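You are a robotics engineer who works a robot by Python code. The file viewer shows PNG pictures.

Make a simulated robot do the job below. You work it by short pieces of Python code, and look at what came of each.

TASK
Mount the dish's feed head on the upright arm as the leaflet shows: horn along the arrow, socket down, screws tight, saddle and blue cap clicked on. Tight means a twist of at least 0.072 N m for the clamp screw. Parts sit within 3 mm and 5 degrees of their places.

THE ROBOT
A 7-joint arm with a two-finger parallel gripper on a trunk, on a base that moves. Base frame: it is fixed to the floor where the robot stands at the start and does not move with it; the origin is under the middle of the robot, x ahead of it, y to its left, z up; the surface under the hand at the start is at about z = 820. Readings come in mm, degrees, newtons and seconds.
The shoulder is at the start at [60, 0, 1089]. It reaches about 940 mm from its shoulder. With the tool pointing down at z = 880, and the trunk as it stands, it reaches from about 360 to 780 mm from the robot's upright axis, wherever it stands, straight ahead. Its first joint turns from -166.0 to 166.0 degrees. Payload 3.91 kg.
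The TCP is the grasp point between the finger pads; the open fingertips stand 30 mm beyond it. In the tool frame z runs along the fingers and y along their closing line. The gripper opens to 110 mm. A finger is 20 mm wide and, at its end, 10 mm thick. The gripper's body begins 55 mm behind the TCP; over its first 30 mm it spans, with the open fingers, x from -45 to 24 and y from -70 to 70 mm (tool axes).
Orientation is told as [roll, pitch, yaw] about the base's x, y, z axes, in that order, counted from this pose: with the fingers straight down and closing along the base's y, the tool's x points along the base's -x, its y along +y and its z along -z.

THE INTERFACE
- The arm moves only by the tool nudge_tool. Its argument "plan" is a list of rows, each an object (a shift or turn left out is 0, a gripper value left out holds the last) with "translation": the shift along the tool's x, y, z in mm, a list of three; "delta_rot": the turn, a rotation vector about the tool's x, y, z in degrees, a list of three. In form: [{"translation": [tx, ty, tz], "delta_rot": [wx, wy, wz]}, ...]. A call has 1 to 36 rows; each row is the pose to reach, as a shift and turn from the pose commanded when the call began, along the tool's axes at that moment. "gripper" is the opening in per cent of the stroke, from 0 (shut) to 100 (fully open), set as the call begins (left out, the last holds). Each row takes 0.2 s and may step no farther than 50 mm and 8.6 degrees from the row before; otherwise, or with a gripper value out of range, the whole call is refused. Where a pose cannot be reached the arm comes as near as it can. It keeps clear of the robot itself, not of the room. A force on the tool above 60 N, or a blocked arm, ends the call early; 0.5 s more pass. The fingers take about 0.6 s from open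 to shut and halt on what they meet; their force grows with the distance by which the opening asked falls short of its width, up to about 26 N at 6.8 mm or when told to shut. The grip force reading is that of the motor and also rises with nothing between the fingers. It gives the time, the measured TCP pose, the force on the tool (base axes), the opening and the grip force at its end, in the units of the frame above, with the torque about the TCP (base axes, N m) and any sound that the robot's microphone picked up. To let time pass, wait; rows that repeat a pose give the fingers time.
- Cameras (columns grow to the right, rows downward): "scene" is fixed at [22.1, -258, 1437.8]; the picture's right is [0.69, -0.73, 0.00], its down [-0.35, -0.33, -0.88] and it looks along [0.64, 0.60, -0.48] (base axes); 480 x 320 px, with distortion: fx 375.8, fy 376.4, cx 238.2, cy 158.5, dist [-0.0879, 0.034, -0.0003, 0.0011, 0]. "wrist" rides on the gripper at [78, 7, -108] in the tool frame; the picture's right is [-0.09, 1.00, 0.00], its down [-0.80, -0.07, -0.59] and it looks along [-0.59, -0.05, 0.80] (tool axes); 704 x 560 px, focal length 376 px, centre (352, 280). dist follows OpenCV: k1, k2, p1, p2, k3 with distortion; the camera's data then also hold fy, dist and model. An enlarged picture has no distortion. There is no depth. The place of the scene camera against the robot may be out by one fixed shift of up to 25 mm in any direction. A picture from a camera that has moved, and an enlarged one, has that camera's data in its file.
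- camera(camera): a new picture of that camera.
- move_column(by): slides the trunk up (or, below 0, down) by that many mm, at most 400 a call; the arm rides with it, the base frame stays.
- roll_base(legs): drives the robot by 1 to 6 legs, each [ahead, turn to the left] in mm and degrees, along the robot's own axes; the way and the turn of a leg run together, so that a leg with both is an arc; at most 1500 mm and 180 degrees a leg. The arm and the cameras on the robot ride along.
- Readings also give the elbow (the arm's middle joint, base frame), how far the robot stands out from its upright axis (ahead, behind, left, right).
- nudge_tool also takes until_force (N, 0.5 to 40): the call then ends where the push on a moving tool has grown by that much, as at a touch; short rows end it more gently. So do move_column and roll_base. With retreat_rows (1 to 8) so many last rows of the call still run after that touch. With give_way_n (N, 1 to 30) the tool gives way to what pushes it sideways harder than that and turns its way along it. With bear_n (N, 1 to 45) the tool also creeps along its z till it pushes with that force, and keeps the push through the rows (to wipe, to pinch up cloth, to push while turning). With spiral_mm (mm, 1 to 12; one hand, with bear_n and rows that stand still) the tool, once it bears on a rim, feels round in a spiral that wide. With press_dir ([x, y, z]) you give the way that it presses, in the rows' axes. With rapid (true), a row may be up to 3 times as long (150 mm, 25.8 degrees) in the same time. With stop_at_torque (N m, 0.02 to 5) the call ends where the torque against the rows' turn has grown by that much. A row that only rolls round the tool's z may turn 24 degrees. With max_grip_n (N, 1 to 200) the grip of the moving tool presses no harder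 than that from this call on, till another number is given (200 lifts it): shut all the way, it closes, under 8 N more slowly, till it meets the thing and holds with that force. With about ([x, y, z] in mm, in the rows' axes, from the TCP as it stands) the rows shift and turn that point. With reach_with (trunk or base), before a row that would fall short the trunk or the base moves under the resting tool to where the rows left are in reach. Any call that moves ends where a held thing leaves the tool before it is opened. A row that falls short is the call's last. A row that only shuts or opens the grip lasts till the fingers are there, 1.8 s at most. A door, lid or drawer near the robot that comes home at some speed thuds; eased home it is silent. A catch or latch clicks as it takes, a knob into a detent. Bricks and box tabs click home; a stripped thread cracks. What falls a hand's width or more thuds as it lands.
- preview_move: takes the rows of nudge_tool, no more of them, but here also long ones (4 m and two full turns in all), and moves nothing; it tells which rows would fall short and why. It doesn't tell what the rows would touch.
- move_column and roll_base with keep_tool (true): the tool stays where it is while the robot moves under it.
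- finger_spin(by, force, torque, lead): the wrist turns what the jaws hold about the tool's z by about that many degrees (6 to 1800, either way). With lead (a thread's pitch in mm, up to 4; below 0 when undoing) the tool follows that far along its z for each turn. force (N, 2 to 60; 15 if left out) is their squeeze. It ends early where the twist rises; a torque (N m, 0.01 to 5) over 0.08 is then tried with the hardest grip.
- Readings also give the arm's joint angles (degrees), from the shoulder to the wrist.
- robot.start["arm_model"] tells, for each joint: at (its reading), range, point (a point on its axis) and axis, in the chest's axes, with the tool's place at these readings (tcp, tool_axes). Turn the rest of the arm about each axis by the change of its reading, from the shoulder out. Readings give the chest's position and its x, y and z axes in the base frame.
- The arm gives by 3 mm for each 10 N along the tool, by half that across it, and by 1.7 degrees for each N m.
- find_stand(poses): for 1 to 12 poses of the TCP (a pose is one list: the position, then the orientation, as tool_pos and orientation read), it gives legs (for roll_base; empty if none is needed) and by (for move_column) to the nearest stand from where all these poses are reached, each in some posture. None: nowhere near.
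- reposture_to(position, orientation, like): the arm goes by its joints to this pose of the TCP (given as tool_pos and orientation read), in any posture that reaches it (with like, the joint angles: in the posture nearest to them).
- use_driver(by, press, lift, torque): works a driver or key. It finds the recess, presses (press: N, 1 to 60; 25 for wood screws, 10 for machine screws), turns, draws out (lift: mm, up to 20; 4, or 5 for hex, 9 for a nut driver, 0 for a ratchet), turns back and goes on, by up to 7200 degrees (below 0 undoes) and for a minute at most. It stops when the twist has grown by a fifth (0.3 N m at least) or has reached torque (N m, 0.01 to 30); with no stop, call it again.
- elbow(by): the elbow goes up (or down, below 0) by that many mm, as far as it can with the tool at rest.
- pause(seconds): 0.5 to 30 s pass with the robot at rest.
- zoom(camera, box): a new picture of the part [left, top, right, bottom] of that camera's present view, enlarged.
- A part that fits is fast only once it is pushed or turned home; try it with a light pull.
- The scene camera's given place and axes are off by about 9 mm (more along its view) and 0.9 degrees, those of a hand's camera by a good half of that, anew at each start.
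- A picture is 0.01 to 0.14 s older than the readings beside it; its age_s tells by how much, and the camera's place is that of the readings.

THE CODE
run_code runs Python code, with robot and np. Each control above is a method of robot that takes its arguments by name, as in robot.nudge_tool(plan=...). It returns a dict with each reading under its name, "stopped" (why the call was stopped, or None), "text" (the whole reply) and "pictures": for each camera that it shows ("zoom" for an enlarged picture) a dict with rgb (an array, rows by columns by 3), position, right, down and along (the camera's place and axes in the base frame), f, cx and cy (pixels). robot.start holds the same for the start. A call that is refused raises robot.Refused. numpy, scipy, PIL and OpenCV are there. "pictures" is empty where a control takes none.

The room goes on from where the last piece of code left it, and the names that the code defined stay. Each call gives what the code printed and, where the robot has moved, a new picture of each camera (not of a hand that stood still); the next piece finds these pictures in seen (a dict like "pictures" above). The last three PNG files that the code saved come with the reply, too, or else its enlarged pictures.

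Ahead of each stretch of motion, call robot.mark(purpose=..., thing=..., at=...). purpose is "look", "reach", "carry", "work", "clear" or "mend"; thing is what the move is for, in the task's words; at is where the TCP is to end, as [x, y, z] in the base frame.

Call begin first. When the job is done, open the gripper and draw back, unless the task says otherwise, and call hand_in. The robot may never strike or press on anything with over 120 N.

Request:
begin()

```text
The code runs in /workdir/runs/start0.
t: 0.0
tool_pos: [372.7, 176.9, 1189.5]
orientation: [0.1, 0.0, 0.0]
force: [0.6, -0.3, 0.4]
ft_torque: [0.0, -0.01, -0.01]
width: 109.9
grip_force: 0.0
joint angles: [23.4, -5.5, 49.4, 112.0, 4.4, 71.7, 24.5]
elbow: [56.5, 32.0, 1468.9]
trunk travel left (down, up): [-534.0, 76.0]
robot x, y, heading: [1.8, -1.3, 0.1]
stands out: [424.0, 253.0, 258.0, 258.0]
chest position: [0.6, 0.8, 1089.4]
chest axes: [[1.0, 0.0, 0.0], [0.0, 1.0, -0.0001], [0.0, 0.0001, 1.0]]
at 0 s; pictures: scene, wrist
```

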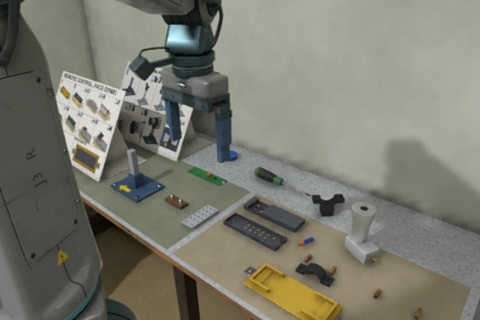

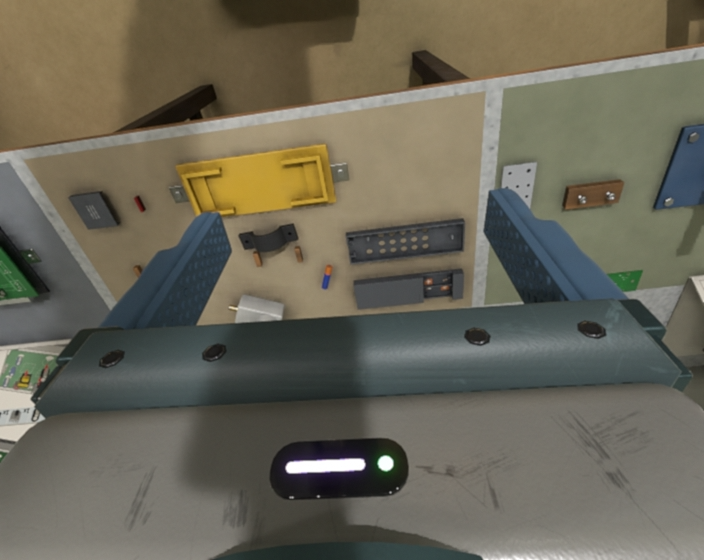

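```python
from PIL import Image
import json
print(robot.start.keys())
for k,v in robot.start.items():
    if k not in('pictures','text'): print(k,v)
for c,p in robot.start['pictures'].items():
    print(c,{k:v for k,v in p.items() if k!='rgb'})
def Z(cam,box,name):
    r=robot.zoom(camera=cam,box=box)
    p=r['pictures']['zoom']
    Image.fromarray(p['rgb']).save(name)
    return p
z1=Z('scene',[110,60,200,165],'z1.png'); print({k:v for k,v in z1.items() if k!='rgb'}, z1['rgb'].shape)
z2=Z('scene',[100,135,260,245],'z2.png')
z3=Z('scene',[240,155,400,275],'z3.png')
```

```text
dict_keys(['stopped', 'text', 't', 'tool_pos', 'orientation', 'force', 'ft_torque', 'width', 'grip_force', 'joint angles', 'elbow', 'trunk travel left (down, up)', 'robot x, y, heading', 'stands out', 'chest position', 'chest axes', 'pictures', 'arm_model'])
stopped None
t 0.0
tool_pos [372.7, 176.9, 1189.5]
orientation [0.1, 0.0, 0.0]
force [0.6, -0.3, 0.4]
ft_torque [0.0, -0.01, -0.01]
width 109.9
grip_force 0.0
joint angles [23.4, -5.5, 49.4, 112.0, 4.4, 71.7, 24.5]
elbow [56.5, 32.0, 1468.9]
trunk travel left (down, up) [-534.0, 76.0]
robot x, y, heading [1.8, -1.3, 0.1]
stands out [424.0, 253.0, 258.0, 258.0]
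chest position [0.6, 0.8, 1089.4]
chest axes [[1.0, 0.0, 0.0], [0.0, 1.0, -0.0001], [0.0, 0.0001, 1.0]]
arm_model {'at': [23.39, -5.53, 49.43, 111.98, 4.43, 71.68, 24.51], 'range': [[-164.0, 164.0], [-84.0, 118.0], [-147.0, 147.0], [2.0, 147.0], [-164.0, 164.0], [-115.0, 115.0], [-172.0, 172.0]], 'point': [[60.0, -0.1, -159.9], [60.0, -0.1, 0.1], [49.9, 4.2, 113.5], [60.2, 31.0, 380.7], [166.5, 82.7, 381.2], [372.1, 176.4, 306.4], [372.1, 176.5, 236.4]], 'axis': [[0.0, 0.0001, -1.0], [0.397, 0.9178, 0.0001], [-0.0885, 0.0381, 0.9953], [-0.4358, 0.8971, -0.0731], [0.8637, 0.3939, -0.3143], [-0.4149, 0.9099, 0.0002], [-0.0001, 0.0002, -1.0]], 'slides': [False, False, False, False, False, False, False], 'tcp': [372.1, 176.5, 101.4], 'tool_axes': [[-1.0, 0.0, 0.0001], [0.0, 1.0, 0.0002], [-0.0001, 0.0002, -1.0]]}
scene {'position': array([  22.1, -258. , 1437.8]), 'right': array([ 0.687 , -0.7267,  0.    ]), 'down': array([-0.3482, -0.3292, -0.8777]), 'along': array([ 0.6378,  0.6029, -0.4792]), 'f': 375.8, 'cx': 238.2, 'cy': 158.5, 'fy': 376.4, 'dist': array([-0.0879,  0.034 , -0.0003,  0.0011,  0.    ]), 'model': 'radial', 'age_s': 0.04}
wrist {'position': array([ 295.1,  184.9, 1298.1]), 'right': array([ 8.780e-02,  9.961e-01, -1.000e-04]), 'down': array([ 0.801 , -0.0705,  0.5946]), 'along': array([ 0.5923, -0.0523, -0.8041]), 'f': 376.2, 'cx': 352.0, 'cy': 280.0, 'age_s': 0.041}
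{'position': array([  22.1, -258. , 1437.8]), 'right': array([ 0.687 , -0.7267,  0.    ]), 'down': array([-0.3482, -0.3292, -0.8777]), 'along': array([ 0.6378,  0.6029, -0.4792]), 'f': 1129.1, 'cx': 493.3, 'cy': 300.2, 'age_s': 0.04} (320, 480, 3)
at 0 s; pictures: z1.png, z2.png, z3.png
```

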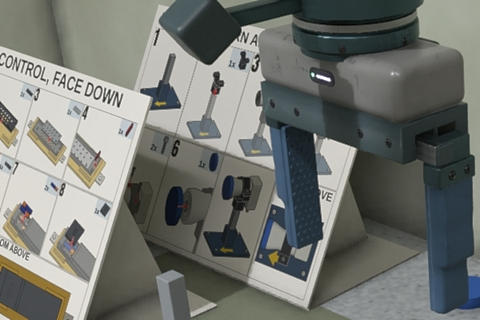

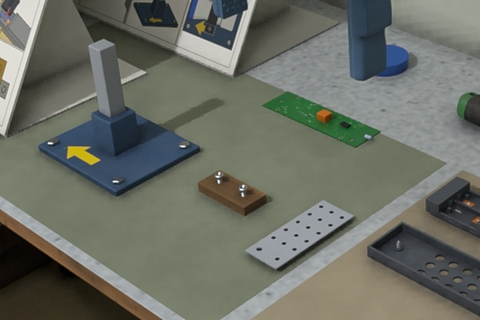

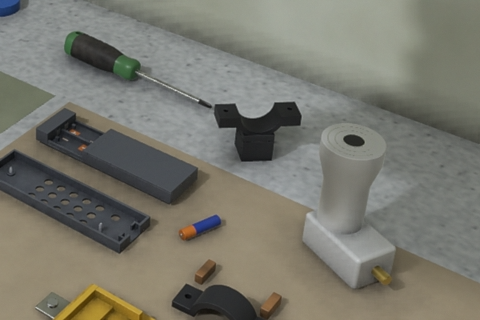

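```python
def Z(cam,box,name,s=2):
    r=robot.zoom(camera=cam,box=box)
    p=r['pictures']['zoom']
    im=Image.fromarray(p['rgb']); im=im.resize((int(im.width*s),int(im.height*s)),Image.LANCZOS); im.save(name)
    return p
z1=Z('scene',[115,62,190,112],'z1.png')
z2=Z('scene',[113,102,193,160],'z2.png')
z3=Z('scene',[100,140,190,205],'z3.png')
```

```text
at 0 s; pictures: z1.png, z2.png, z3.png
```

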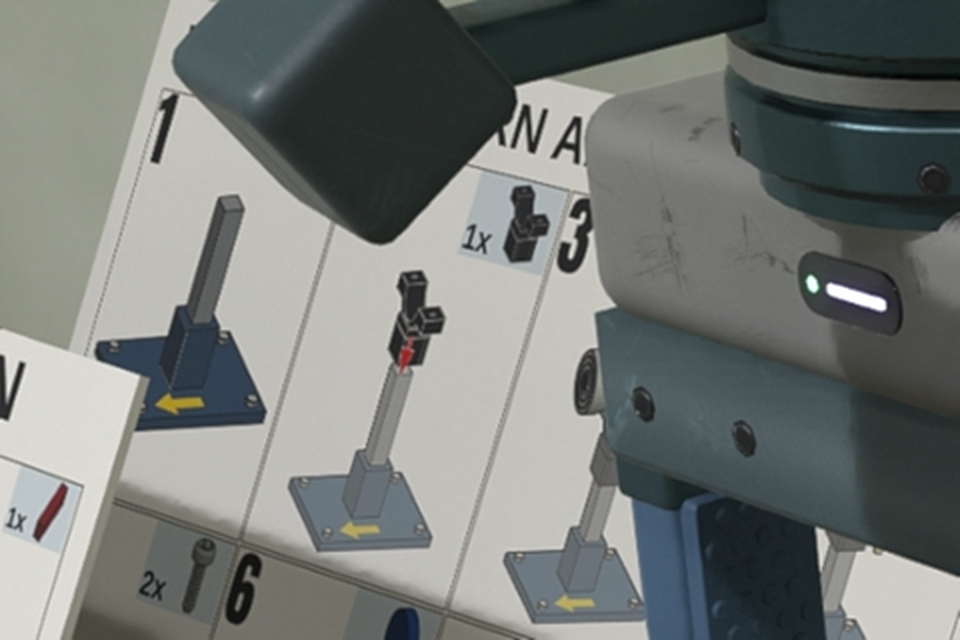

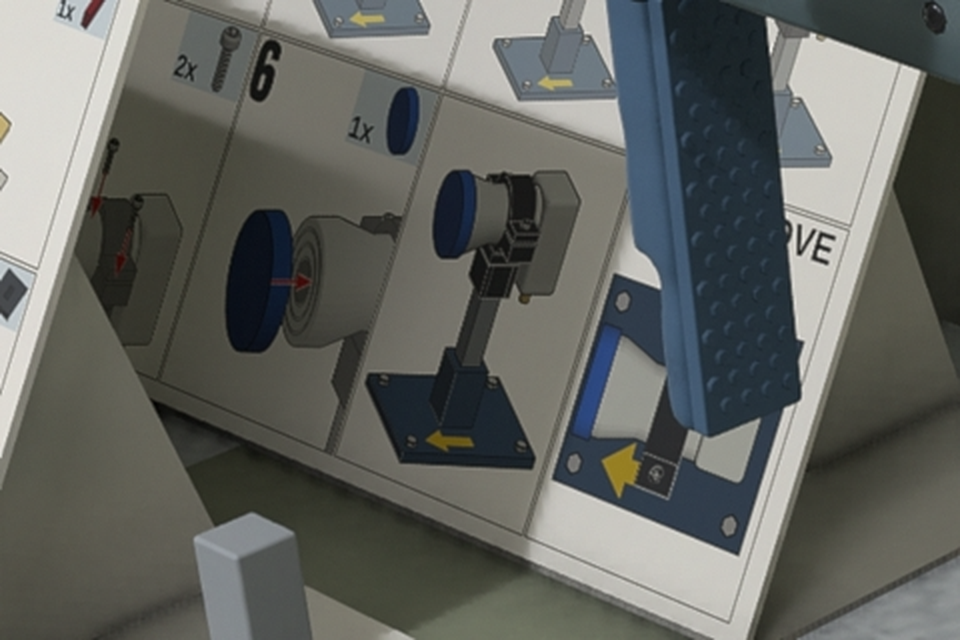

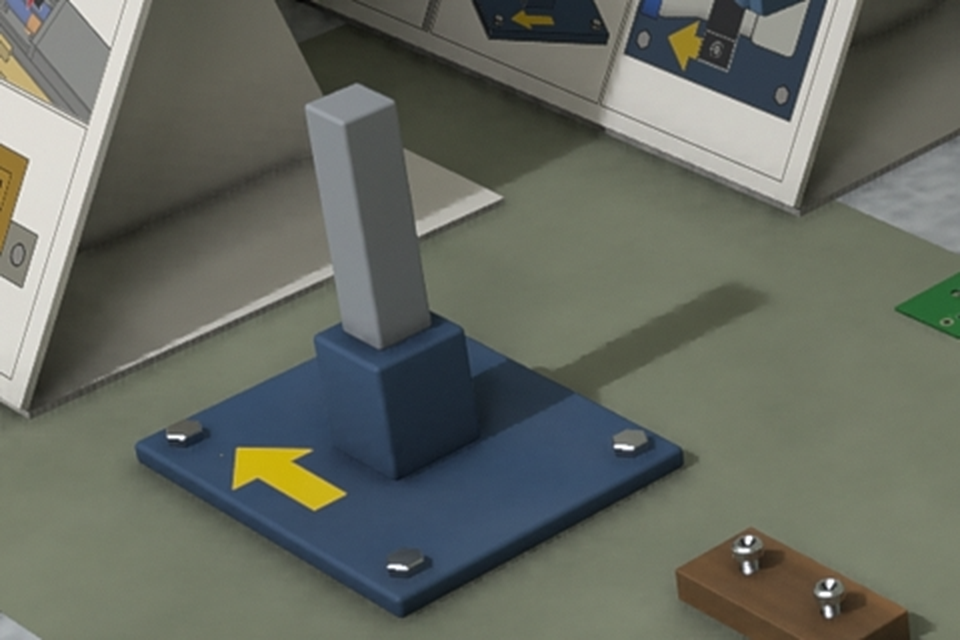

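```python
z1=Z('scene',[300,180,390,275],'z1.png')
z2=Z('scene',[280,240,360,293],'z2.png')
z3=Z('scene',[248,160,328,213],'z3.png')
```

```text
at 0 s; pictures: z1.png, z2.png, z3.png
```

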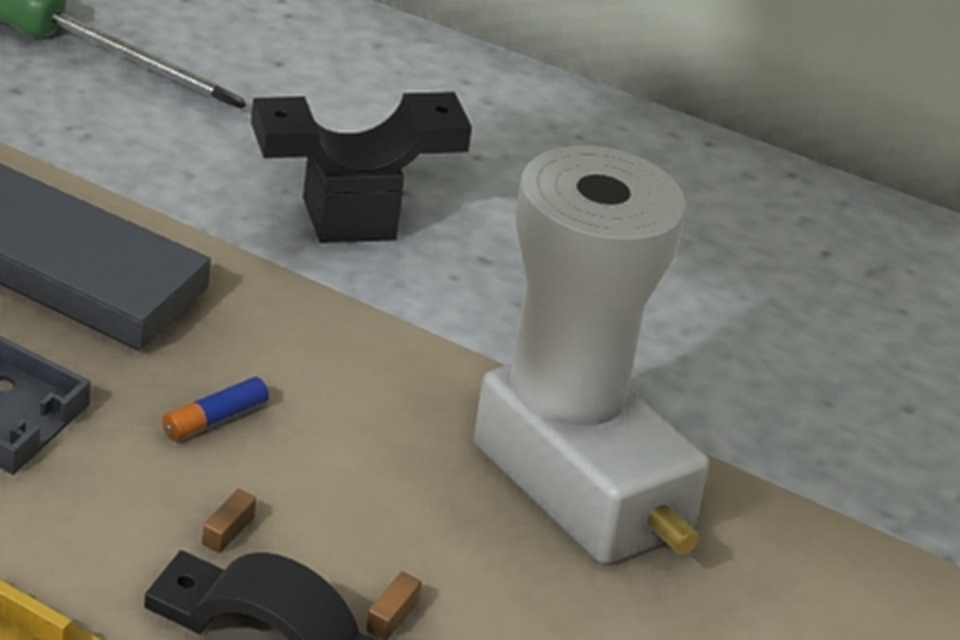

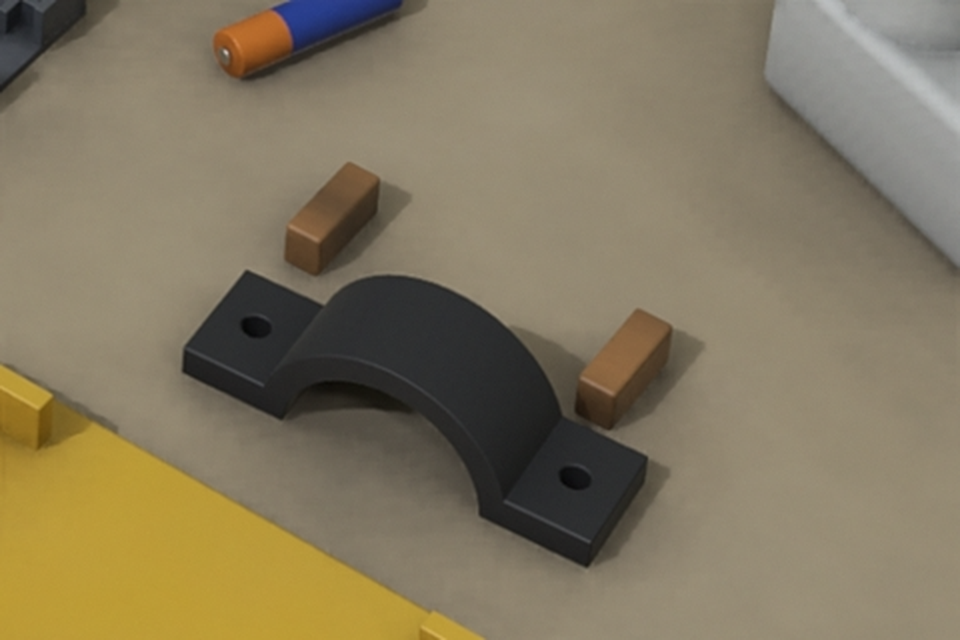

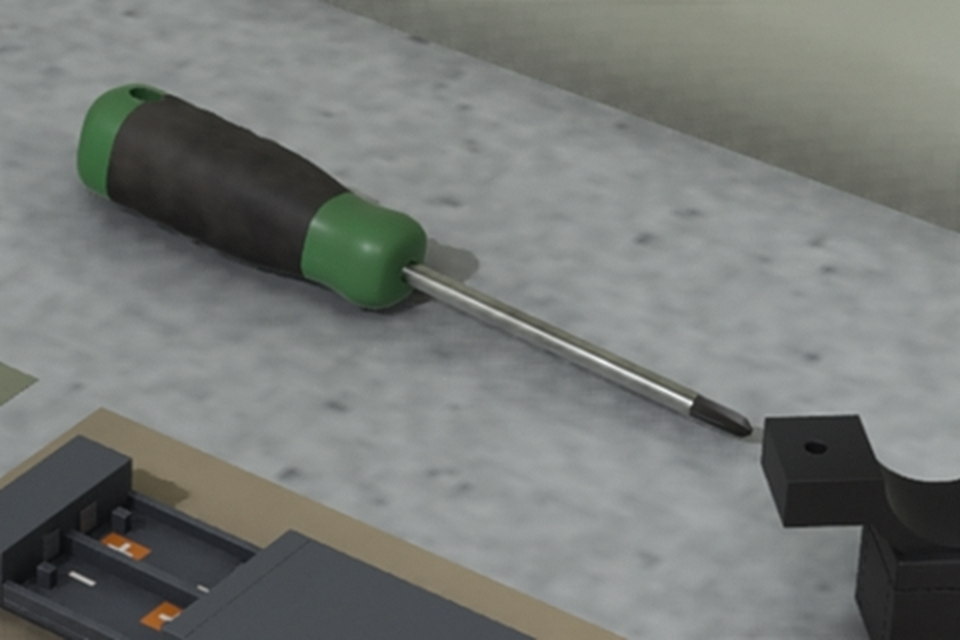

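```python
z4=Z('wrist',[540,150,650,237],'z1.png',1.3)
z5=Z('wrist',[215,215,340,325],'z2.png',1.3)
z6=Z('scene',[150,182,204,218],'z3.png',2)
```

```text
at 0 s; pictures: z1.png, z2.png, z3.png
```

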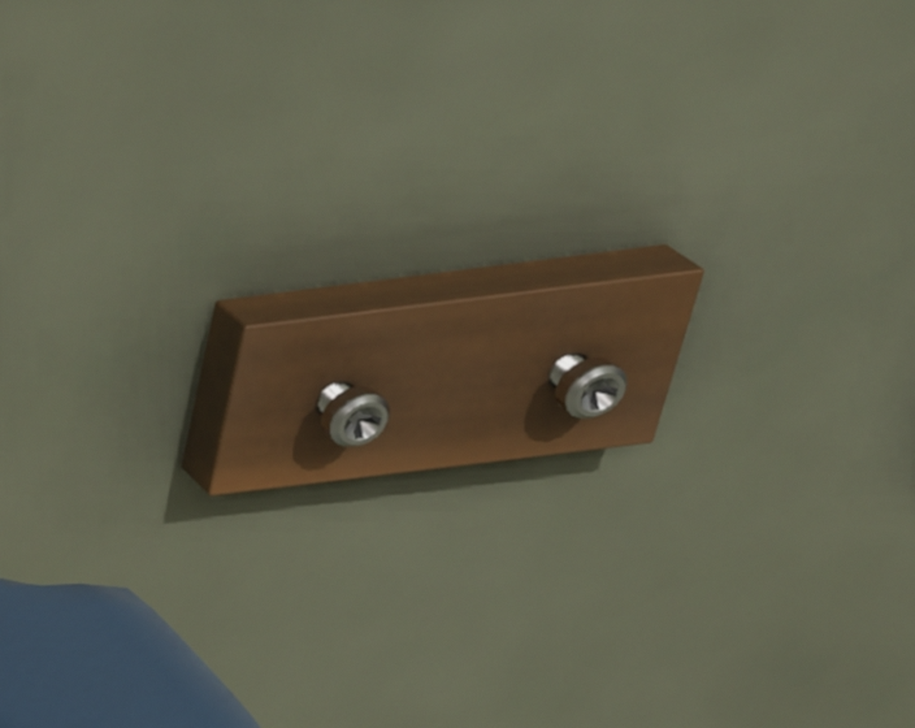

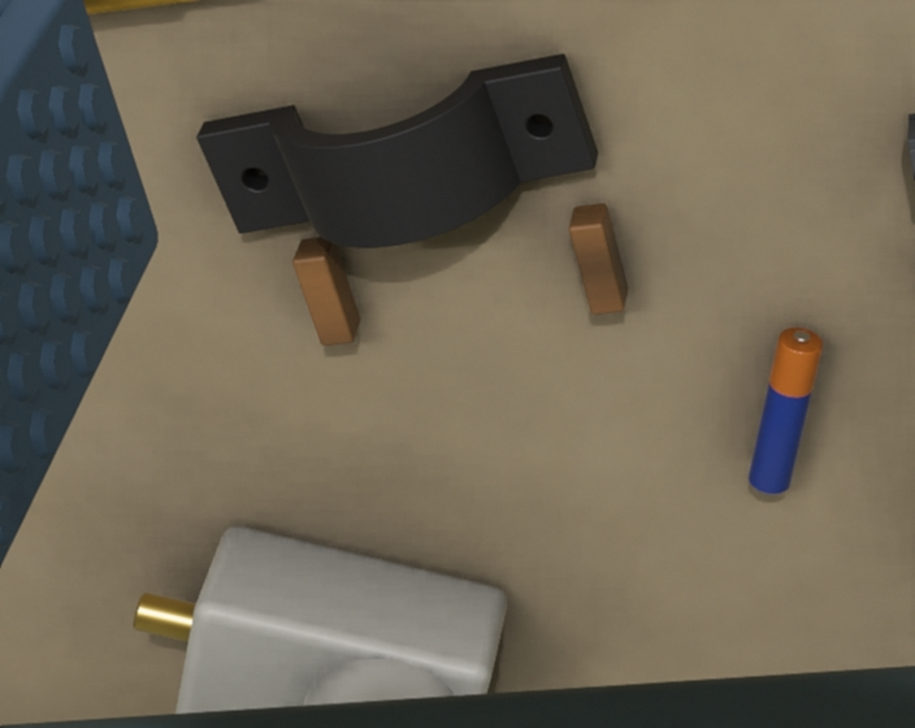

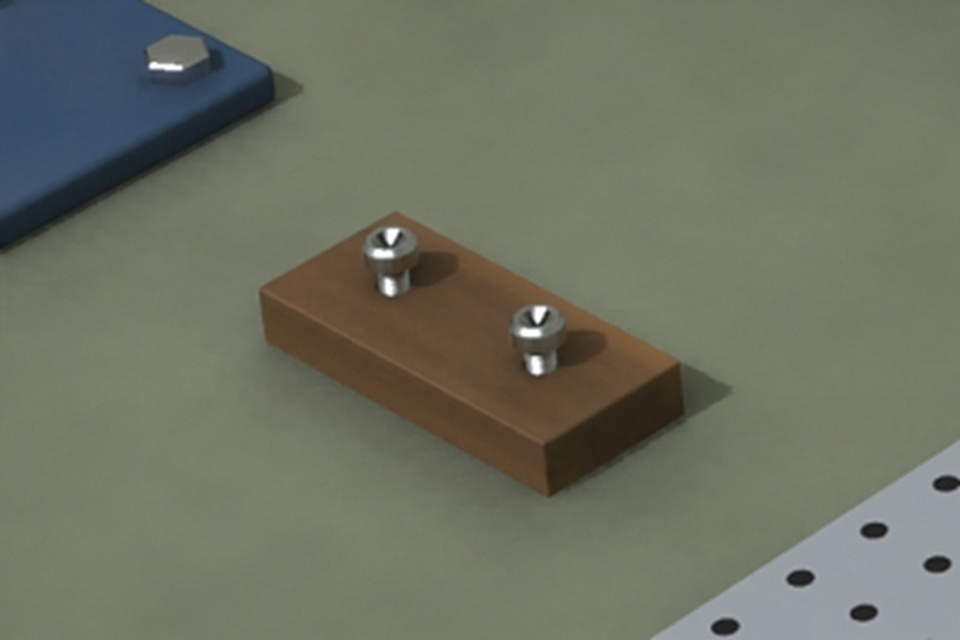

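```python
import cv2
from scipy.spatial.transform import Rotation as Rot
from scipy.optimize import least_squares
np.set_printoptions(precision=2,suppress=True,linewidth=150)
def camR(p):
    R=np.array([p['right'],p['down'],p['along']]).T
    U,_,Vt=np.linalg.svd(R); return U@Vt
def ray(p,u,v,s=1):
    u=(u+0.5)/s-0.5; v=(v+0.5)/s-0.5
    if 'dist' in p:
        K=np.array([[p['f'],0,p['cx']],[0,p['fy'],p['cy']],[0,0,1]])
        x,y=cv2.undistortPoints(np.array([[[u,v]]],float),K,np.array(p['dist']))[0,0]
    else: x=(u-p['cx'])/p['f']; y=(v-p['cy'])/p['f']
    d=camR(p)@np.array([x,y,1]); return np.array(p['position'],float),d/np.linalg.norm(d)
def hit(p,u,v,z,s=1):
    o,d=ray(p,u,v,s); return o+d*(z-o[2])/d[2]
def tri(*rs):
    A=np.zeros((3,3));b=np.zeros(3)
    for o,d in rs:
        M=np.eye(3)-np.outer(d,d);A+=M;b+=M@o
    X=np.linalg.solve(A,b)
    return X,[round(float(np.linalg.norm(np.cross(X-o,d))),2) for o,d in rs]
zs_head,zs_clamp,zs_drv,zw_scr,zw_clamp,zs_scr=z1,z2,z3,z4,z5,z6
print('clamp h1',tri(ray(zs_clamp,256,326,2),ray(zw_clamp,539,125,1.3)))
print('clamp h2',tri(ray(zs_clamp,574,477,2),ray(zw_clamp,255,178,1.3)))
print('screw1',tri(ray(zs_scr,391,238,2),ray(zw_scr,597,392,1.3)))
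print('screw2',tri(ray(zs_scr,538,317,2),ray(zw_scr,360,422,1.3)))
print('blk',tri(ray(zs_scr,545,443,2),ray(zw_scr,245,325,1.3)),tri(ray(zs_scr,549,495,2),ray(zw_scr,217,302,1.3)))
S0=robot.start['pictures']['scene'];W0=robot.start['pictures']['wrist']
for n,(u,v,z) in dict(base=(137,186,825),cap=(229,156,830),drvb=(256,171,832),drvt=(311,197,825),saddle=(327,214,820),head=(362,252,820),leaf1=(177,162,820),leaf2=(99,183,820),tabA=(82,200,820),tabB=(255,310,820),wall=(480,240,820),wall2=(240,146,820)).items():
    print(n,hit(S0,u,v,z))
zs_base=Z('scene',[100,140,190,205],'z1.png')
zs_cap=Z('scene',[200,135,254,171],'z2.png')
Image.fromarray(S0['rgb']).resize((1440,960),Image.LANCZOS).save('z3.png')
```

```text
clamp h1 (array([566.11,  67.04, 815.26]), [6.57, 6.57])
clamp h2 (array([573.06,   1.28, 817.15]), [6.69, 6.69])
screw1 (array([548.97, 519.92, 811.48]), [7.3, 7.3])
screw2 (array([550.47, 482.1 , 812.42]), [6.94, 6.94])
blk (array([535.05, 462.63, 804.94]), [7.3, 7.3]) (array([535.31, 462.96, 794.35]), [7.16, 7.16])
base [501.84 616.32 825.  ]
cap [822.42 541.82 830.  ]
drvb [807.17 406.46 832.  ]
drvt [813.87 202.54 825.  ]
saddle [781.8  128.58 820.  ]
head [709.69 -13.26 820.  ]
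leaf1 [684.23 652.81 820.  ]
leaf2 [432.65 724.31 820.  ]
tabA [351.78 675.99 820.  ]
tabB [410.59  63.41 820.  ]
wall [ 951.35 -216.29  820.  ]
wall2 [918.04 579.91 820.  ]
at 0 s; pictures: z1.png, z2.png, z3.png
```

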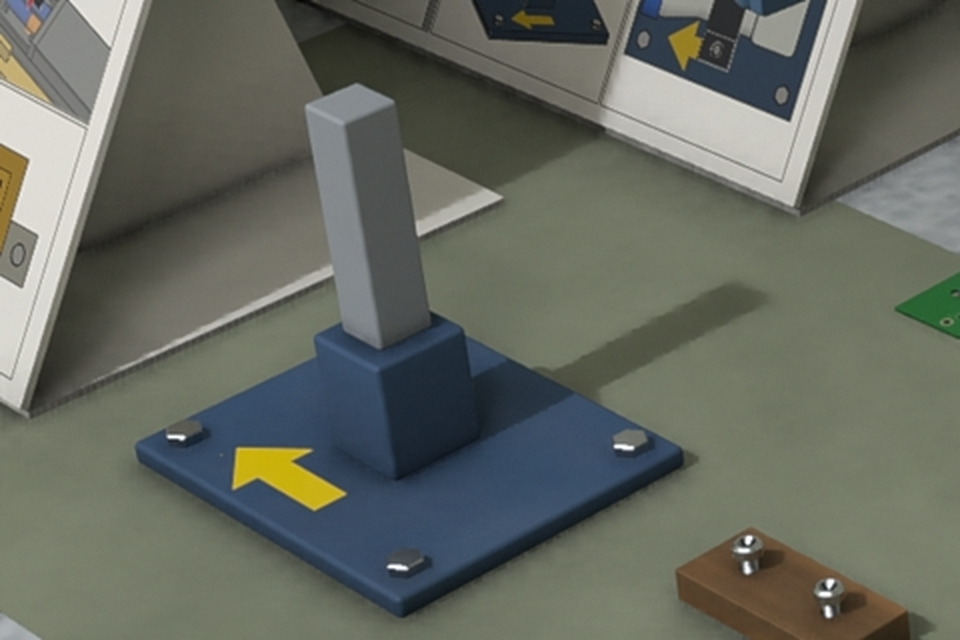

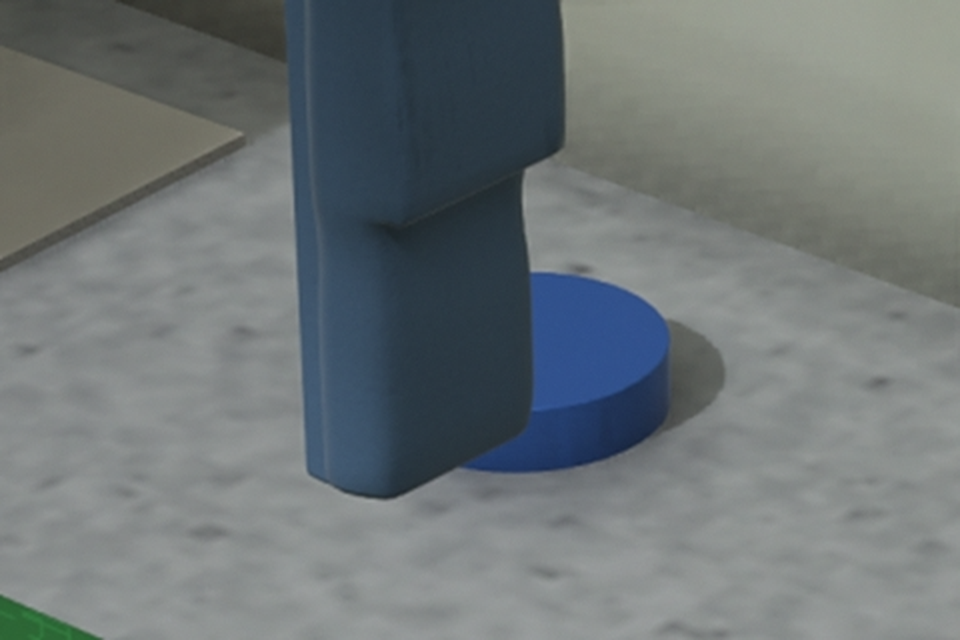

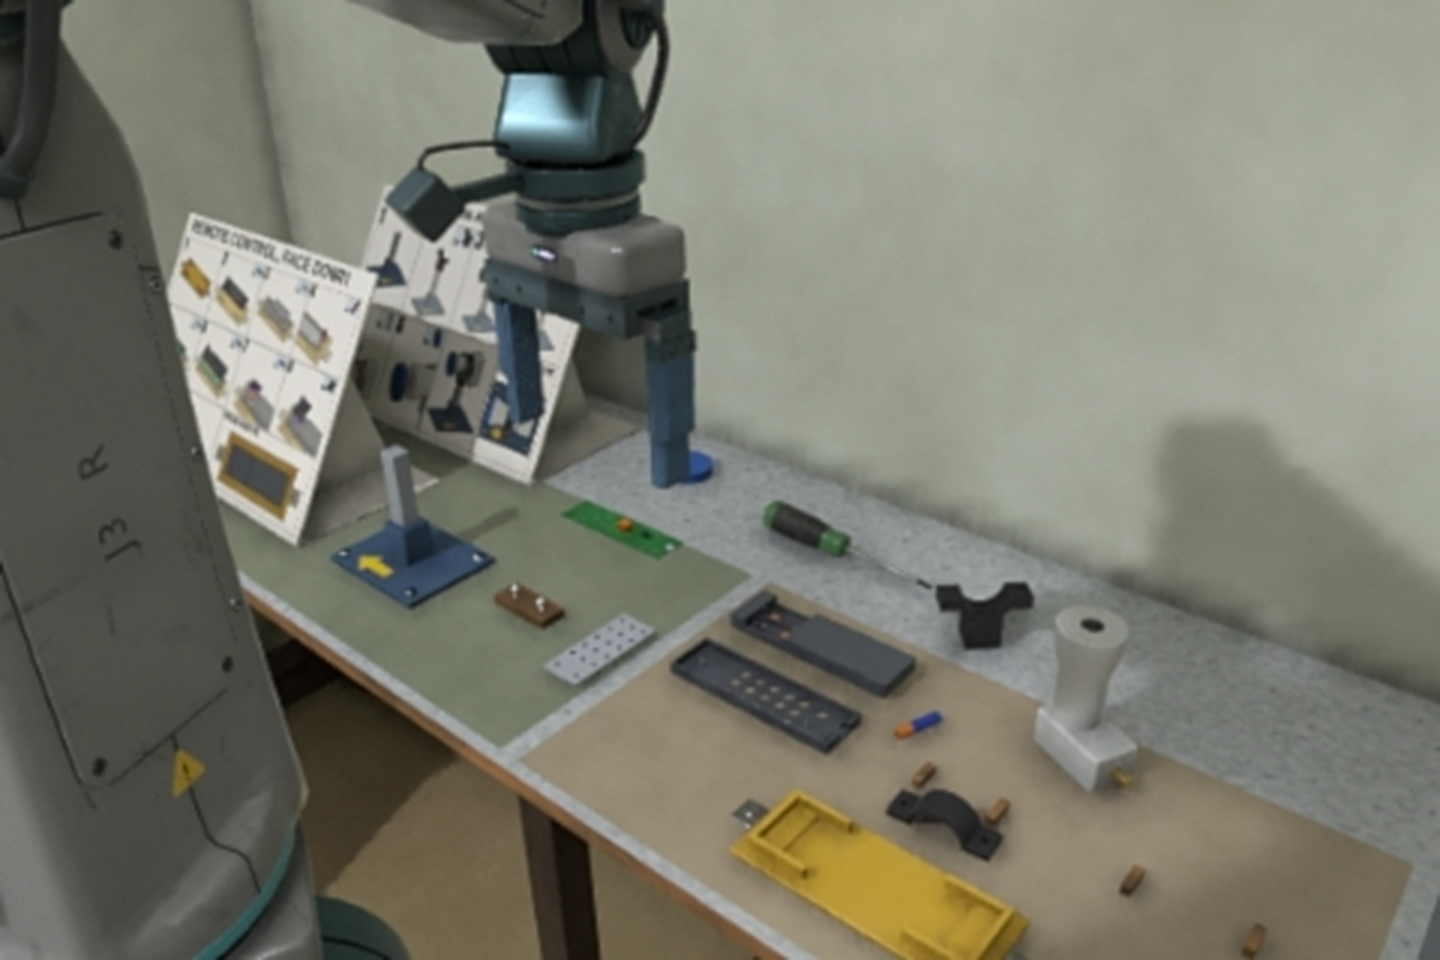

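```python
import time, os, pickle
def mosaic(cam,box=None,k=3):
    W,H=(480,320) if cam=='scene' else (704,560)
    f0,cx0,cy0=(375.8,238.2,158.5) if cam=='scene' else (376.2,352.,280.)
    if box is None: box=[0,0,W,H]
    tw,th=W/k,H/k
    def starts(a,b,t):
        if b-a<=t: return [(a+b-t)/2]
        n=int(np.ceil((b-a-t)/(t*0.93)))+1
        return np.linspace(a,b-t,n)
    f=f0*k; cx=(cx0-box[0])*k; cy=(cy0-box[1])*k
    w,h=int((box[2]-box[0])*k),int((box[3]-box[1])*k)
    out=np.zeros((h,w,3),np.uint8)
    for y in starts(box[1],box[3],th):
        for x in starts(box[0],box[2],tw):
            x=min(max(x,0),W-tw); y=min(max(y,0),H-th)
            r=robot.zoom(camera=cam,box=[float(x),float(y),float(x+tw),float(y+th)]); p=r['pictures']['zoom']
            s=f/p['f']; M=np.array([[s,0,cx-s*p['cx']],[0,s,cy-s*p['cy']]])
            im=cv2.warpAffine(p['rgb'],M,(w,h),flags=cv2.INTER_CUBIC,borderMode=cv2.BORDER_REPLICATE)
            m=cv2.warpAffine(np.ones(p['rgb'].shape[:2],np.uint8),M,(w,h),flags=cv2.INTER_NEAREST)
            out[m>0]=im[m>0]
    q={kk:p[kk] for kk in('position','right','down','along')}; q.update(rgb=out,f=f,cx=cx,cy=cy,cam=cam)
    q['reading']={kk:v for kk,v in r.items() if kk not in('pictures',)}
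    return q
t=time.time()
MS0=mosaic('scene',k=4); print(time.time()-t)
MW0=mosaic('wrist',[0,0,704,440],k=3); print(time.time()-t)
print(MW0['reading'])
Image.fromarray(MS0['rgb']).save('ms0.png');Image.fromarray(MW0['rgb']).save('mw0.png')
```

```text
11.392338275909424
19.354416131973267
{'stopped': None, 'text': '3.00 times; it has an f, cx and cy of its own', '3.00 times; it has an f, cx and cy of its own': ''}
at 0 s; pictures: ms0.png
```

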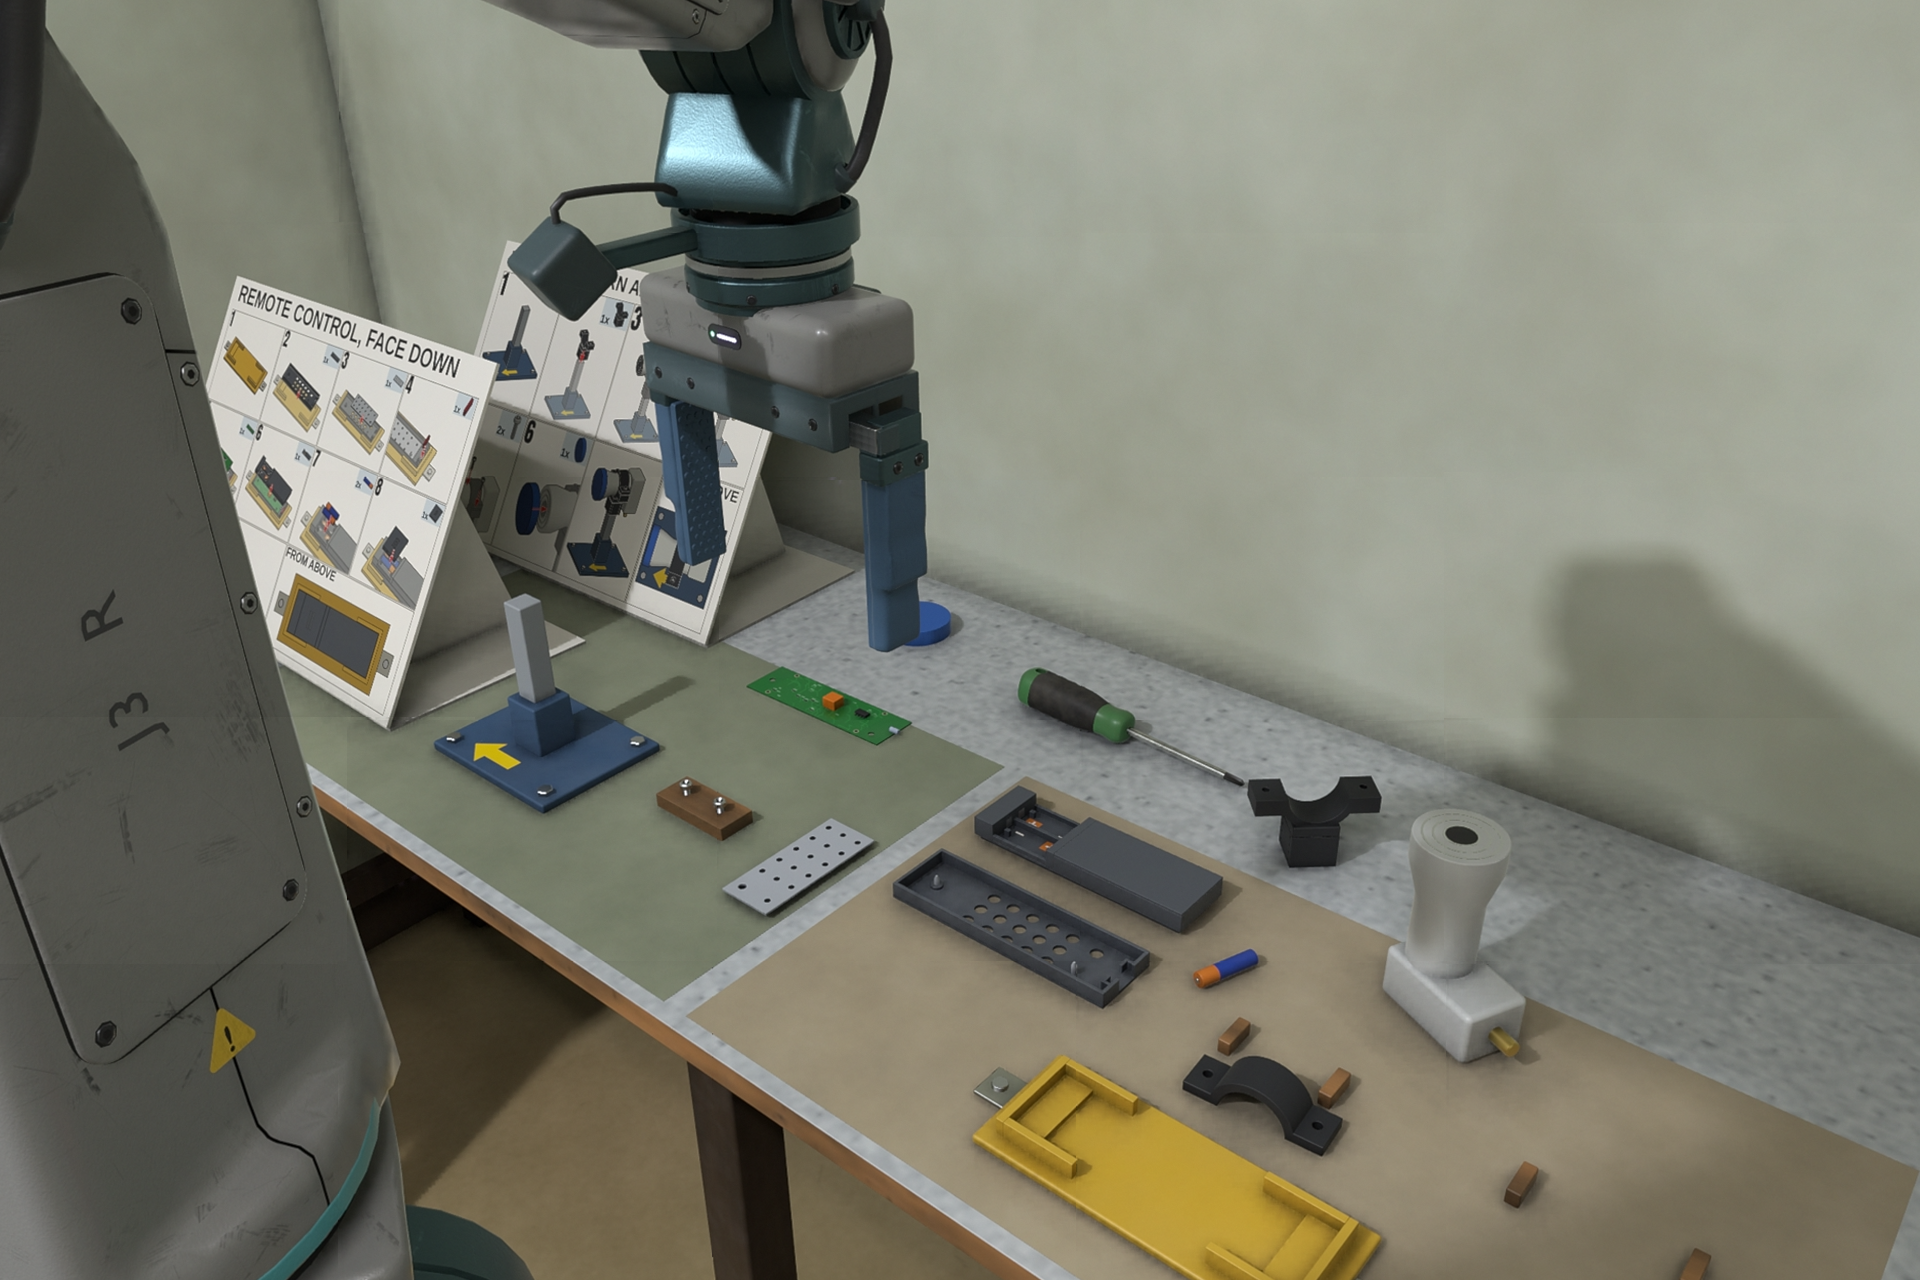

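View /workdir/runs/start0/mw0.png

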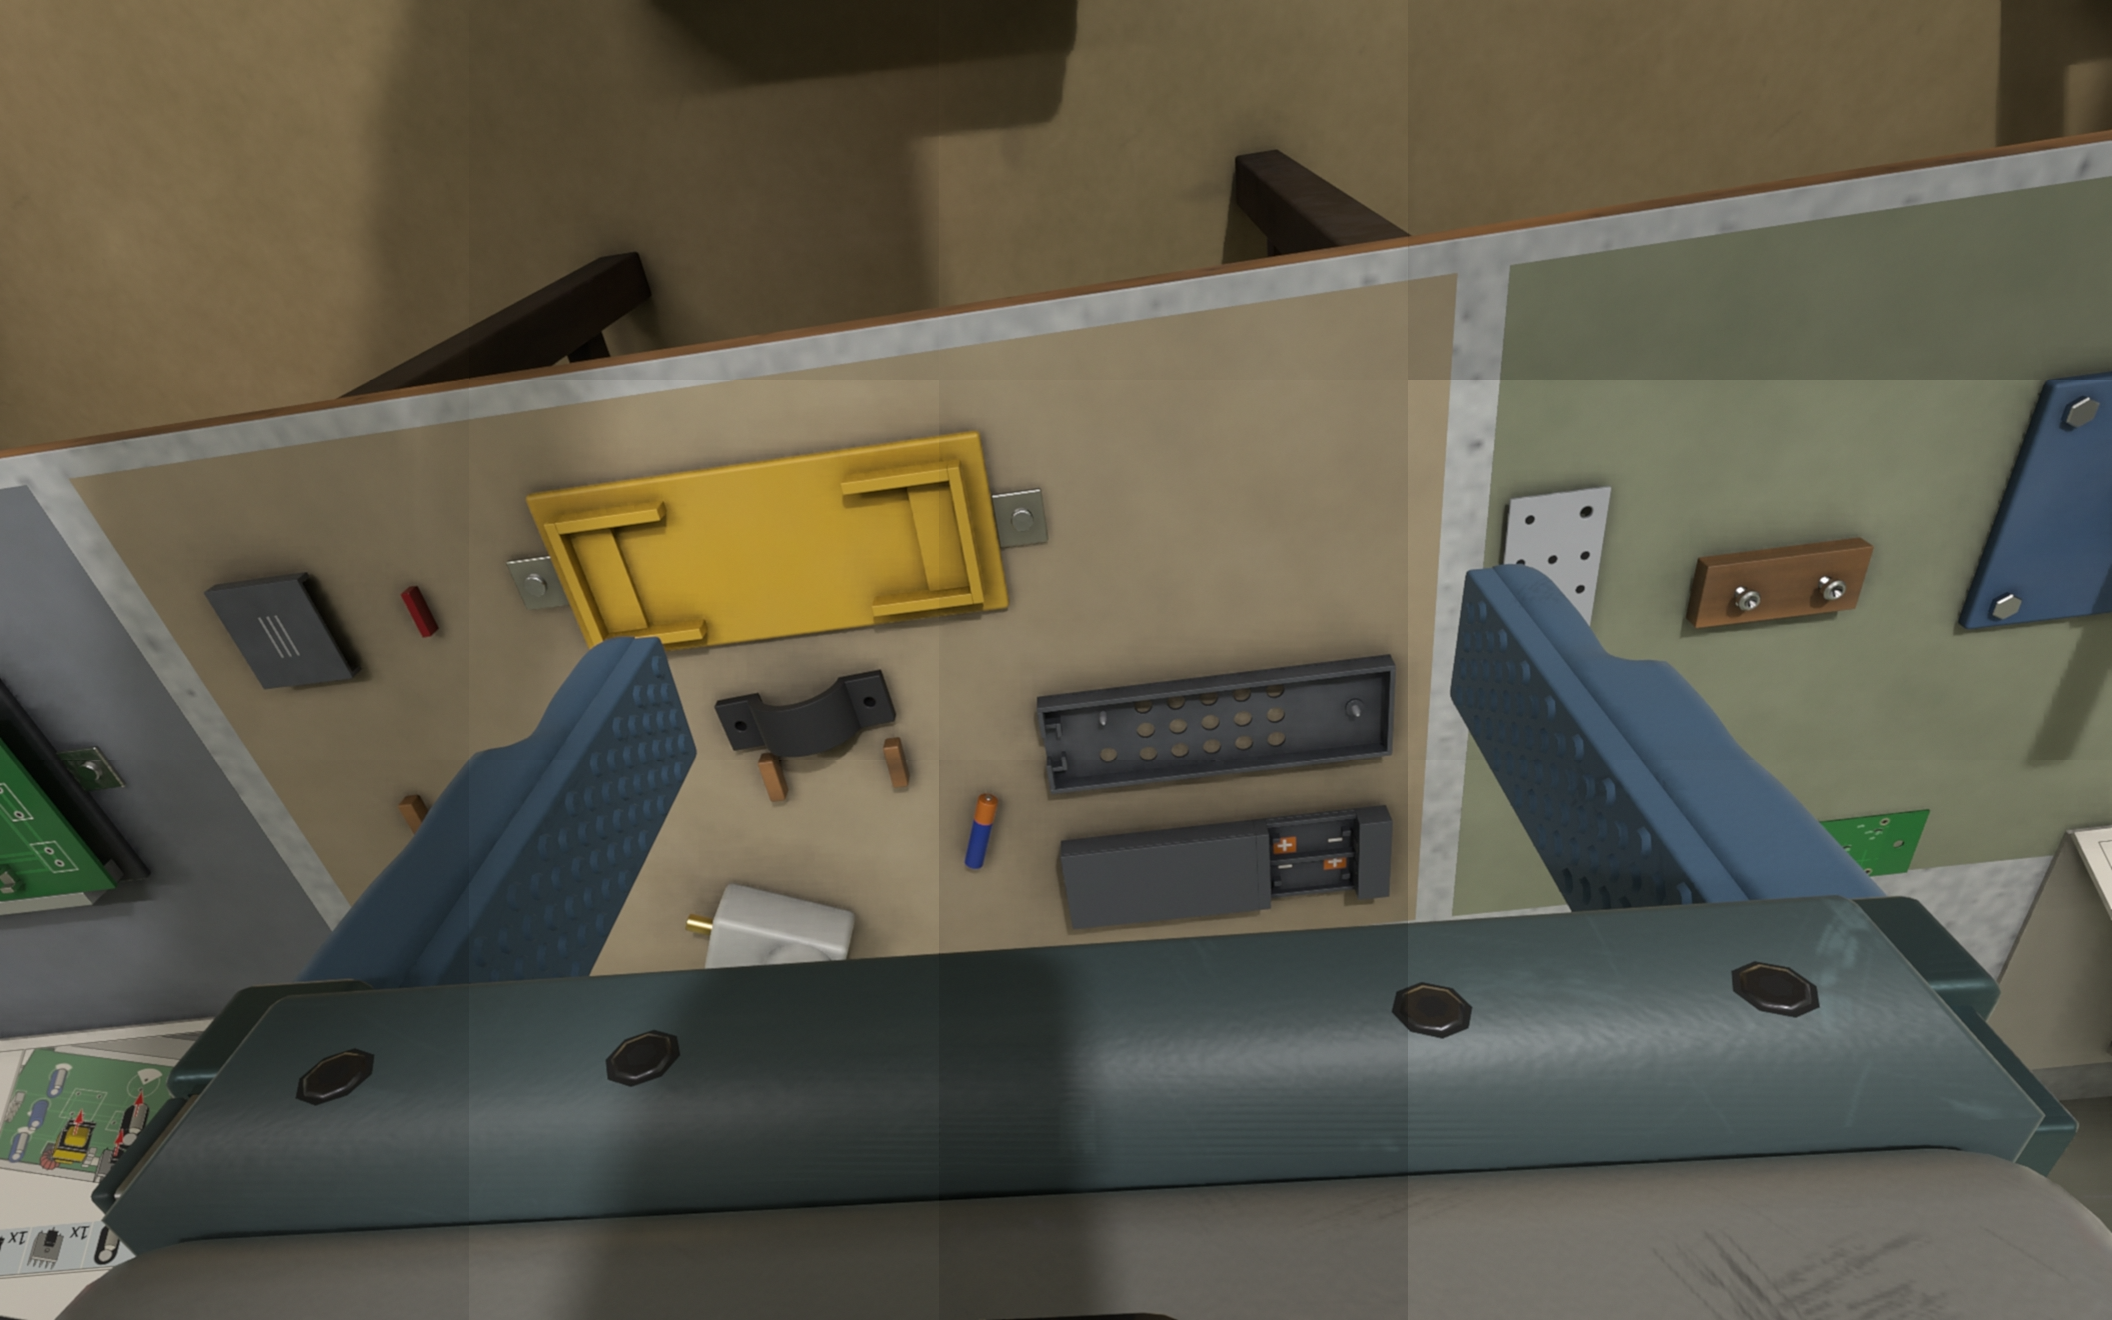

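```python
def proj(p,X):
    c=(np.atleast_2d(X)-p['position'])@camR(p)
    r=np.c_[p['f']*c[:,0]/c[:,2]+p['cx'],p['f']*c[:,1]/c[:,2]+p['cy']]
    return r[0] if np.ndim(X)==1 else r
def corr(p,e):
    R=camR(p); R2=R@Rot.from_rotvec(np.radians(e[3:6])).as_matrix()
    q=dict(p); q['position']=np.array(p['position'])+R@e[:3]; q['right'],q['down'],q['along']=R2.T
    return q
obs=[((MS0,687,1016,1),(MW0,1457,274,1),0),((MS0,664,999,1),(MW0,1510,265,1),0),
((zs_clamp,256,326,2),(zw_clamp,539,125,1.3),None),((zs_clamp,574,477,2),(zw_clamp,255,178,1.3),None),
((MS0,742,886,1),(MW0,1586,512,1),None),((MS0,767,900,1),(MW0,1529,519,1),None),
((zs_scr,391,238,2),(zw_scr,597,392,1.3),None),((zs_scr,538,317,2),(zw_scr,360,422,1.3),None),
((zs_scr,549,495,2),(zw_scr,217,302,1.3),0),((zs_scr,545,443,2),(zw_scr,245,325,1.3),None),
((MS0,545,789,1),(MW0,2082,412,1),None),((MS0,637,740,1),(MW0,2006,607,1),None),
((MS0,747,686,1),(MW0,1929,810,1),1),((MS0,1000,1084,1),(MW0,1022,520,1),None),
((zs_clamp,587,567,2),(zw_clamp,203,123,1.3),0),((zs_clamp,184,373,2),(zw_clamp,563,55,1.3),0),
((zs_clamp,223,55,2),(zw_clamp,802,337,1.3),None),((MS0,1181,913,1),(MW0,1062,855,1),None),((MS0,1022,786,1),(MW0,1389,896,1),None)]
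def uv(o): return np.array([(o[1]+.5)/o[3]-.5,(o[2]+.5)/o[3]-.5])
X0=np.array([tri(ray(*a),ray(*b))[0] for a,b,_ in obs])
def res(x):
    es,ew,zt=x[:6],x[6:12],x[12];X=x[13:].reshape(-1,3);r=[]
    for (a,b,h),P in zip(obs,X):
        r+=list((proj(corr(a[0],es),P)-uv(a))/a[0]['f']*1500);r+=list((proj(corr(b[0],ew),P)-uv(b))/b[0]['f']*1100)
        if h is not None: r.append((P[2]-zt-h)/0.4)
    r+=list(es[:3]/14)+list(es[3:]/0.55)+list(ew[:3]/3)+list(ew[3:]/0.3)+[(zt-820)/5]
    return np.array(r)
s=least_squares(res,np.r_[np.zeros(12),820,X0.ravel()])
print(s.x[:13],np.sqrt(np.mean(s.fun**2)));print(s.x[13:].reshape(-1,3))
ES,EW,ZT=s.x[:6],s.x[6:12],s.x[12]
C=corr(MS0,ES)
for n,(u,v,z) in dict(pA=(545,811,0),pB=(435,750,0),pC=(659,750,0),sadA=(1288,865,0),sadB=(1336,864,0),hdA=(1384,988,0),hdB=(1464,1062,0),butt=(1020,682,14),tip=(1243,782,8),cap=(928,614,12),leafA=(706,645,0),leafB=(389,729,0),leafB2=(585,641,1),leafA2=(855,572,1),edge1=(320,790,0),edge2=(1060,1275,0),wall1=(930,570,0),wall2=(1900,928,0),leafB3=(280,662,0)).items():
    print(n,hit(C,u,v,ZT+z))
C=corr(MW0,EW)
for n,(u,v,z) in dict(leg=(1236,157,0),leg2=(1277,150,0),leg3=(637,253,0),e=(0,450,ZT),e2=(2110,130,ZT)).items(): print(n,hit(C,u,v,z))
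```

```text
[ -9.02   3.57  -3.82   0.49  -0.22   0.75  -0.1    0.34   0.33  -0.14  -0.    -0.12 820.34] 0.371797726868851
[[392.52 330.12 820.21]
 [391.24 350.17 820.5 ]
 [554.76  72.37 827.1 ]
 [562.53   7.87 827.1 ]
 [489.82 395.06 826.18]
 [490.62 370.97 826.89]
 [529.22 503.36 839.84]
 [531.27 467.97 839.67]
 [517.94 451.32 820.33]
 [517.62 450.99 830.5 ]
 [463.14 583.67 830.62]
 [548.5  588.55 830.35]
 [667.4  603.39 821.3 ]
 [473.51 153.97 824.03]
 [551.57  -2.35 820.39]
 [541.76  79.1  820.31]
 [615.33 122.16 825.83]
 [645.54 156.82 839.24]
 [691.37 327.44 834.28]]
pA [454.93 573.64 820.34]
pB [444.07 706.63 820.34]
pC [559.53 578.53 820.34]
sadA [756.21 146.63 820.34]
sadB [778.73 123.45 820.34]
hdA [690.2   38.55 820.34]
hdB [665.29 -25.22 820.34]
butt [803.32 425.89 834.34]
tip [809.62 218.55 828.34]
cap [842.05 565.9  832.34]
leafA [689.39 684.58 820.34]
leafB [435.67 761.52 820.34]
leafB2 [622.65 767.28 821.34]
leafA2 [873.15 692.01 821.34]
edge1 [358.46 720.27 820.34]
edge2 [402.08  51.75 820.34]
wall1 [924.73 643.64 820.34]
wall2 [ 957.22 -171.97  820.34]
leafB3 [427.62 931.83 820.34]
leg [433.84 349.55   0.  ]
leg2 [431.36 389.73   0.  ]
leg3 [ 466.23 -266.65    0.  ]
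e [ 408.02 -270.95  820.34]
e2 [365.08 557.84 820.34]
at 0 s; pictures: none, as the robot has not moved
```

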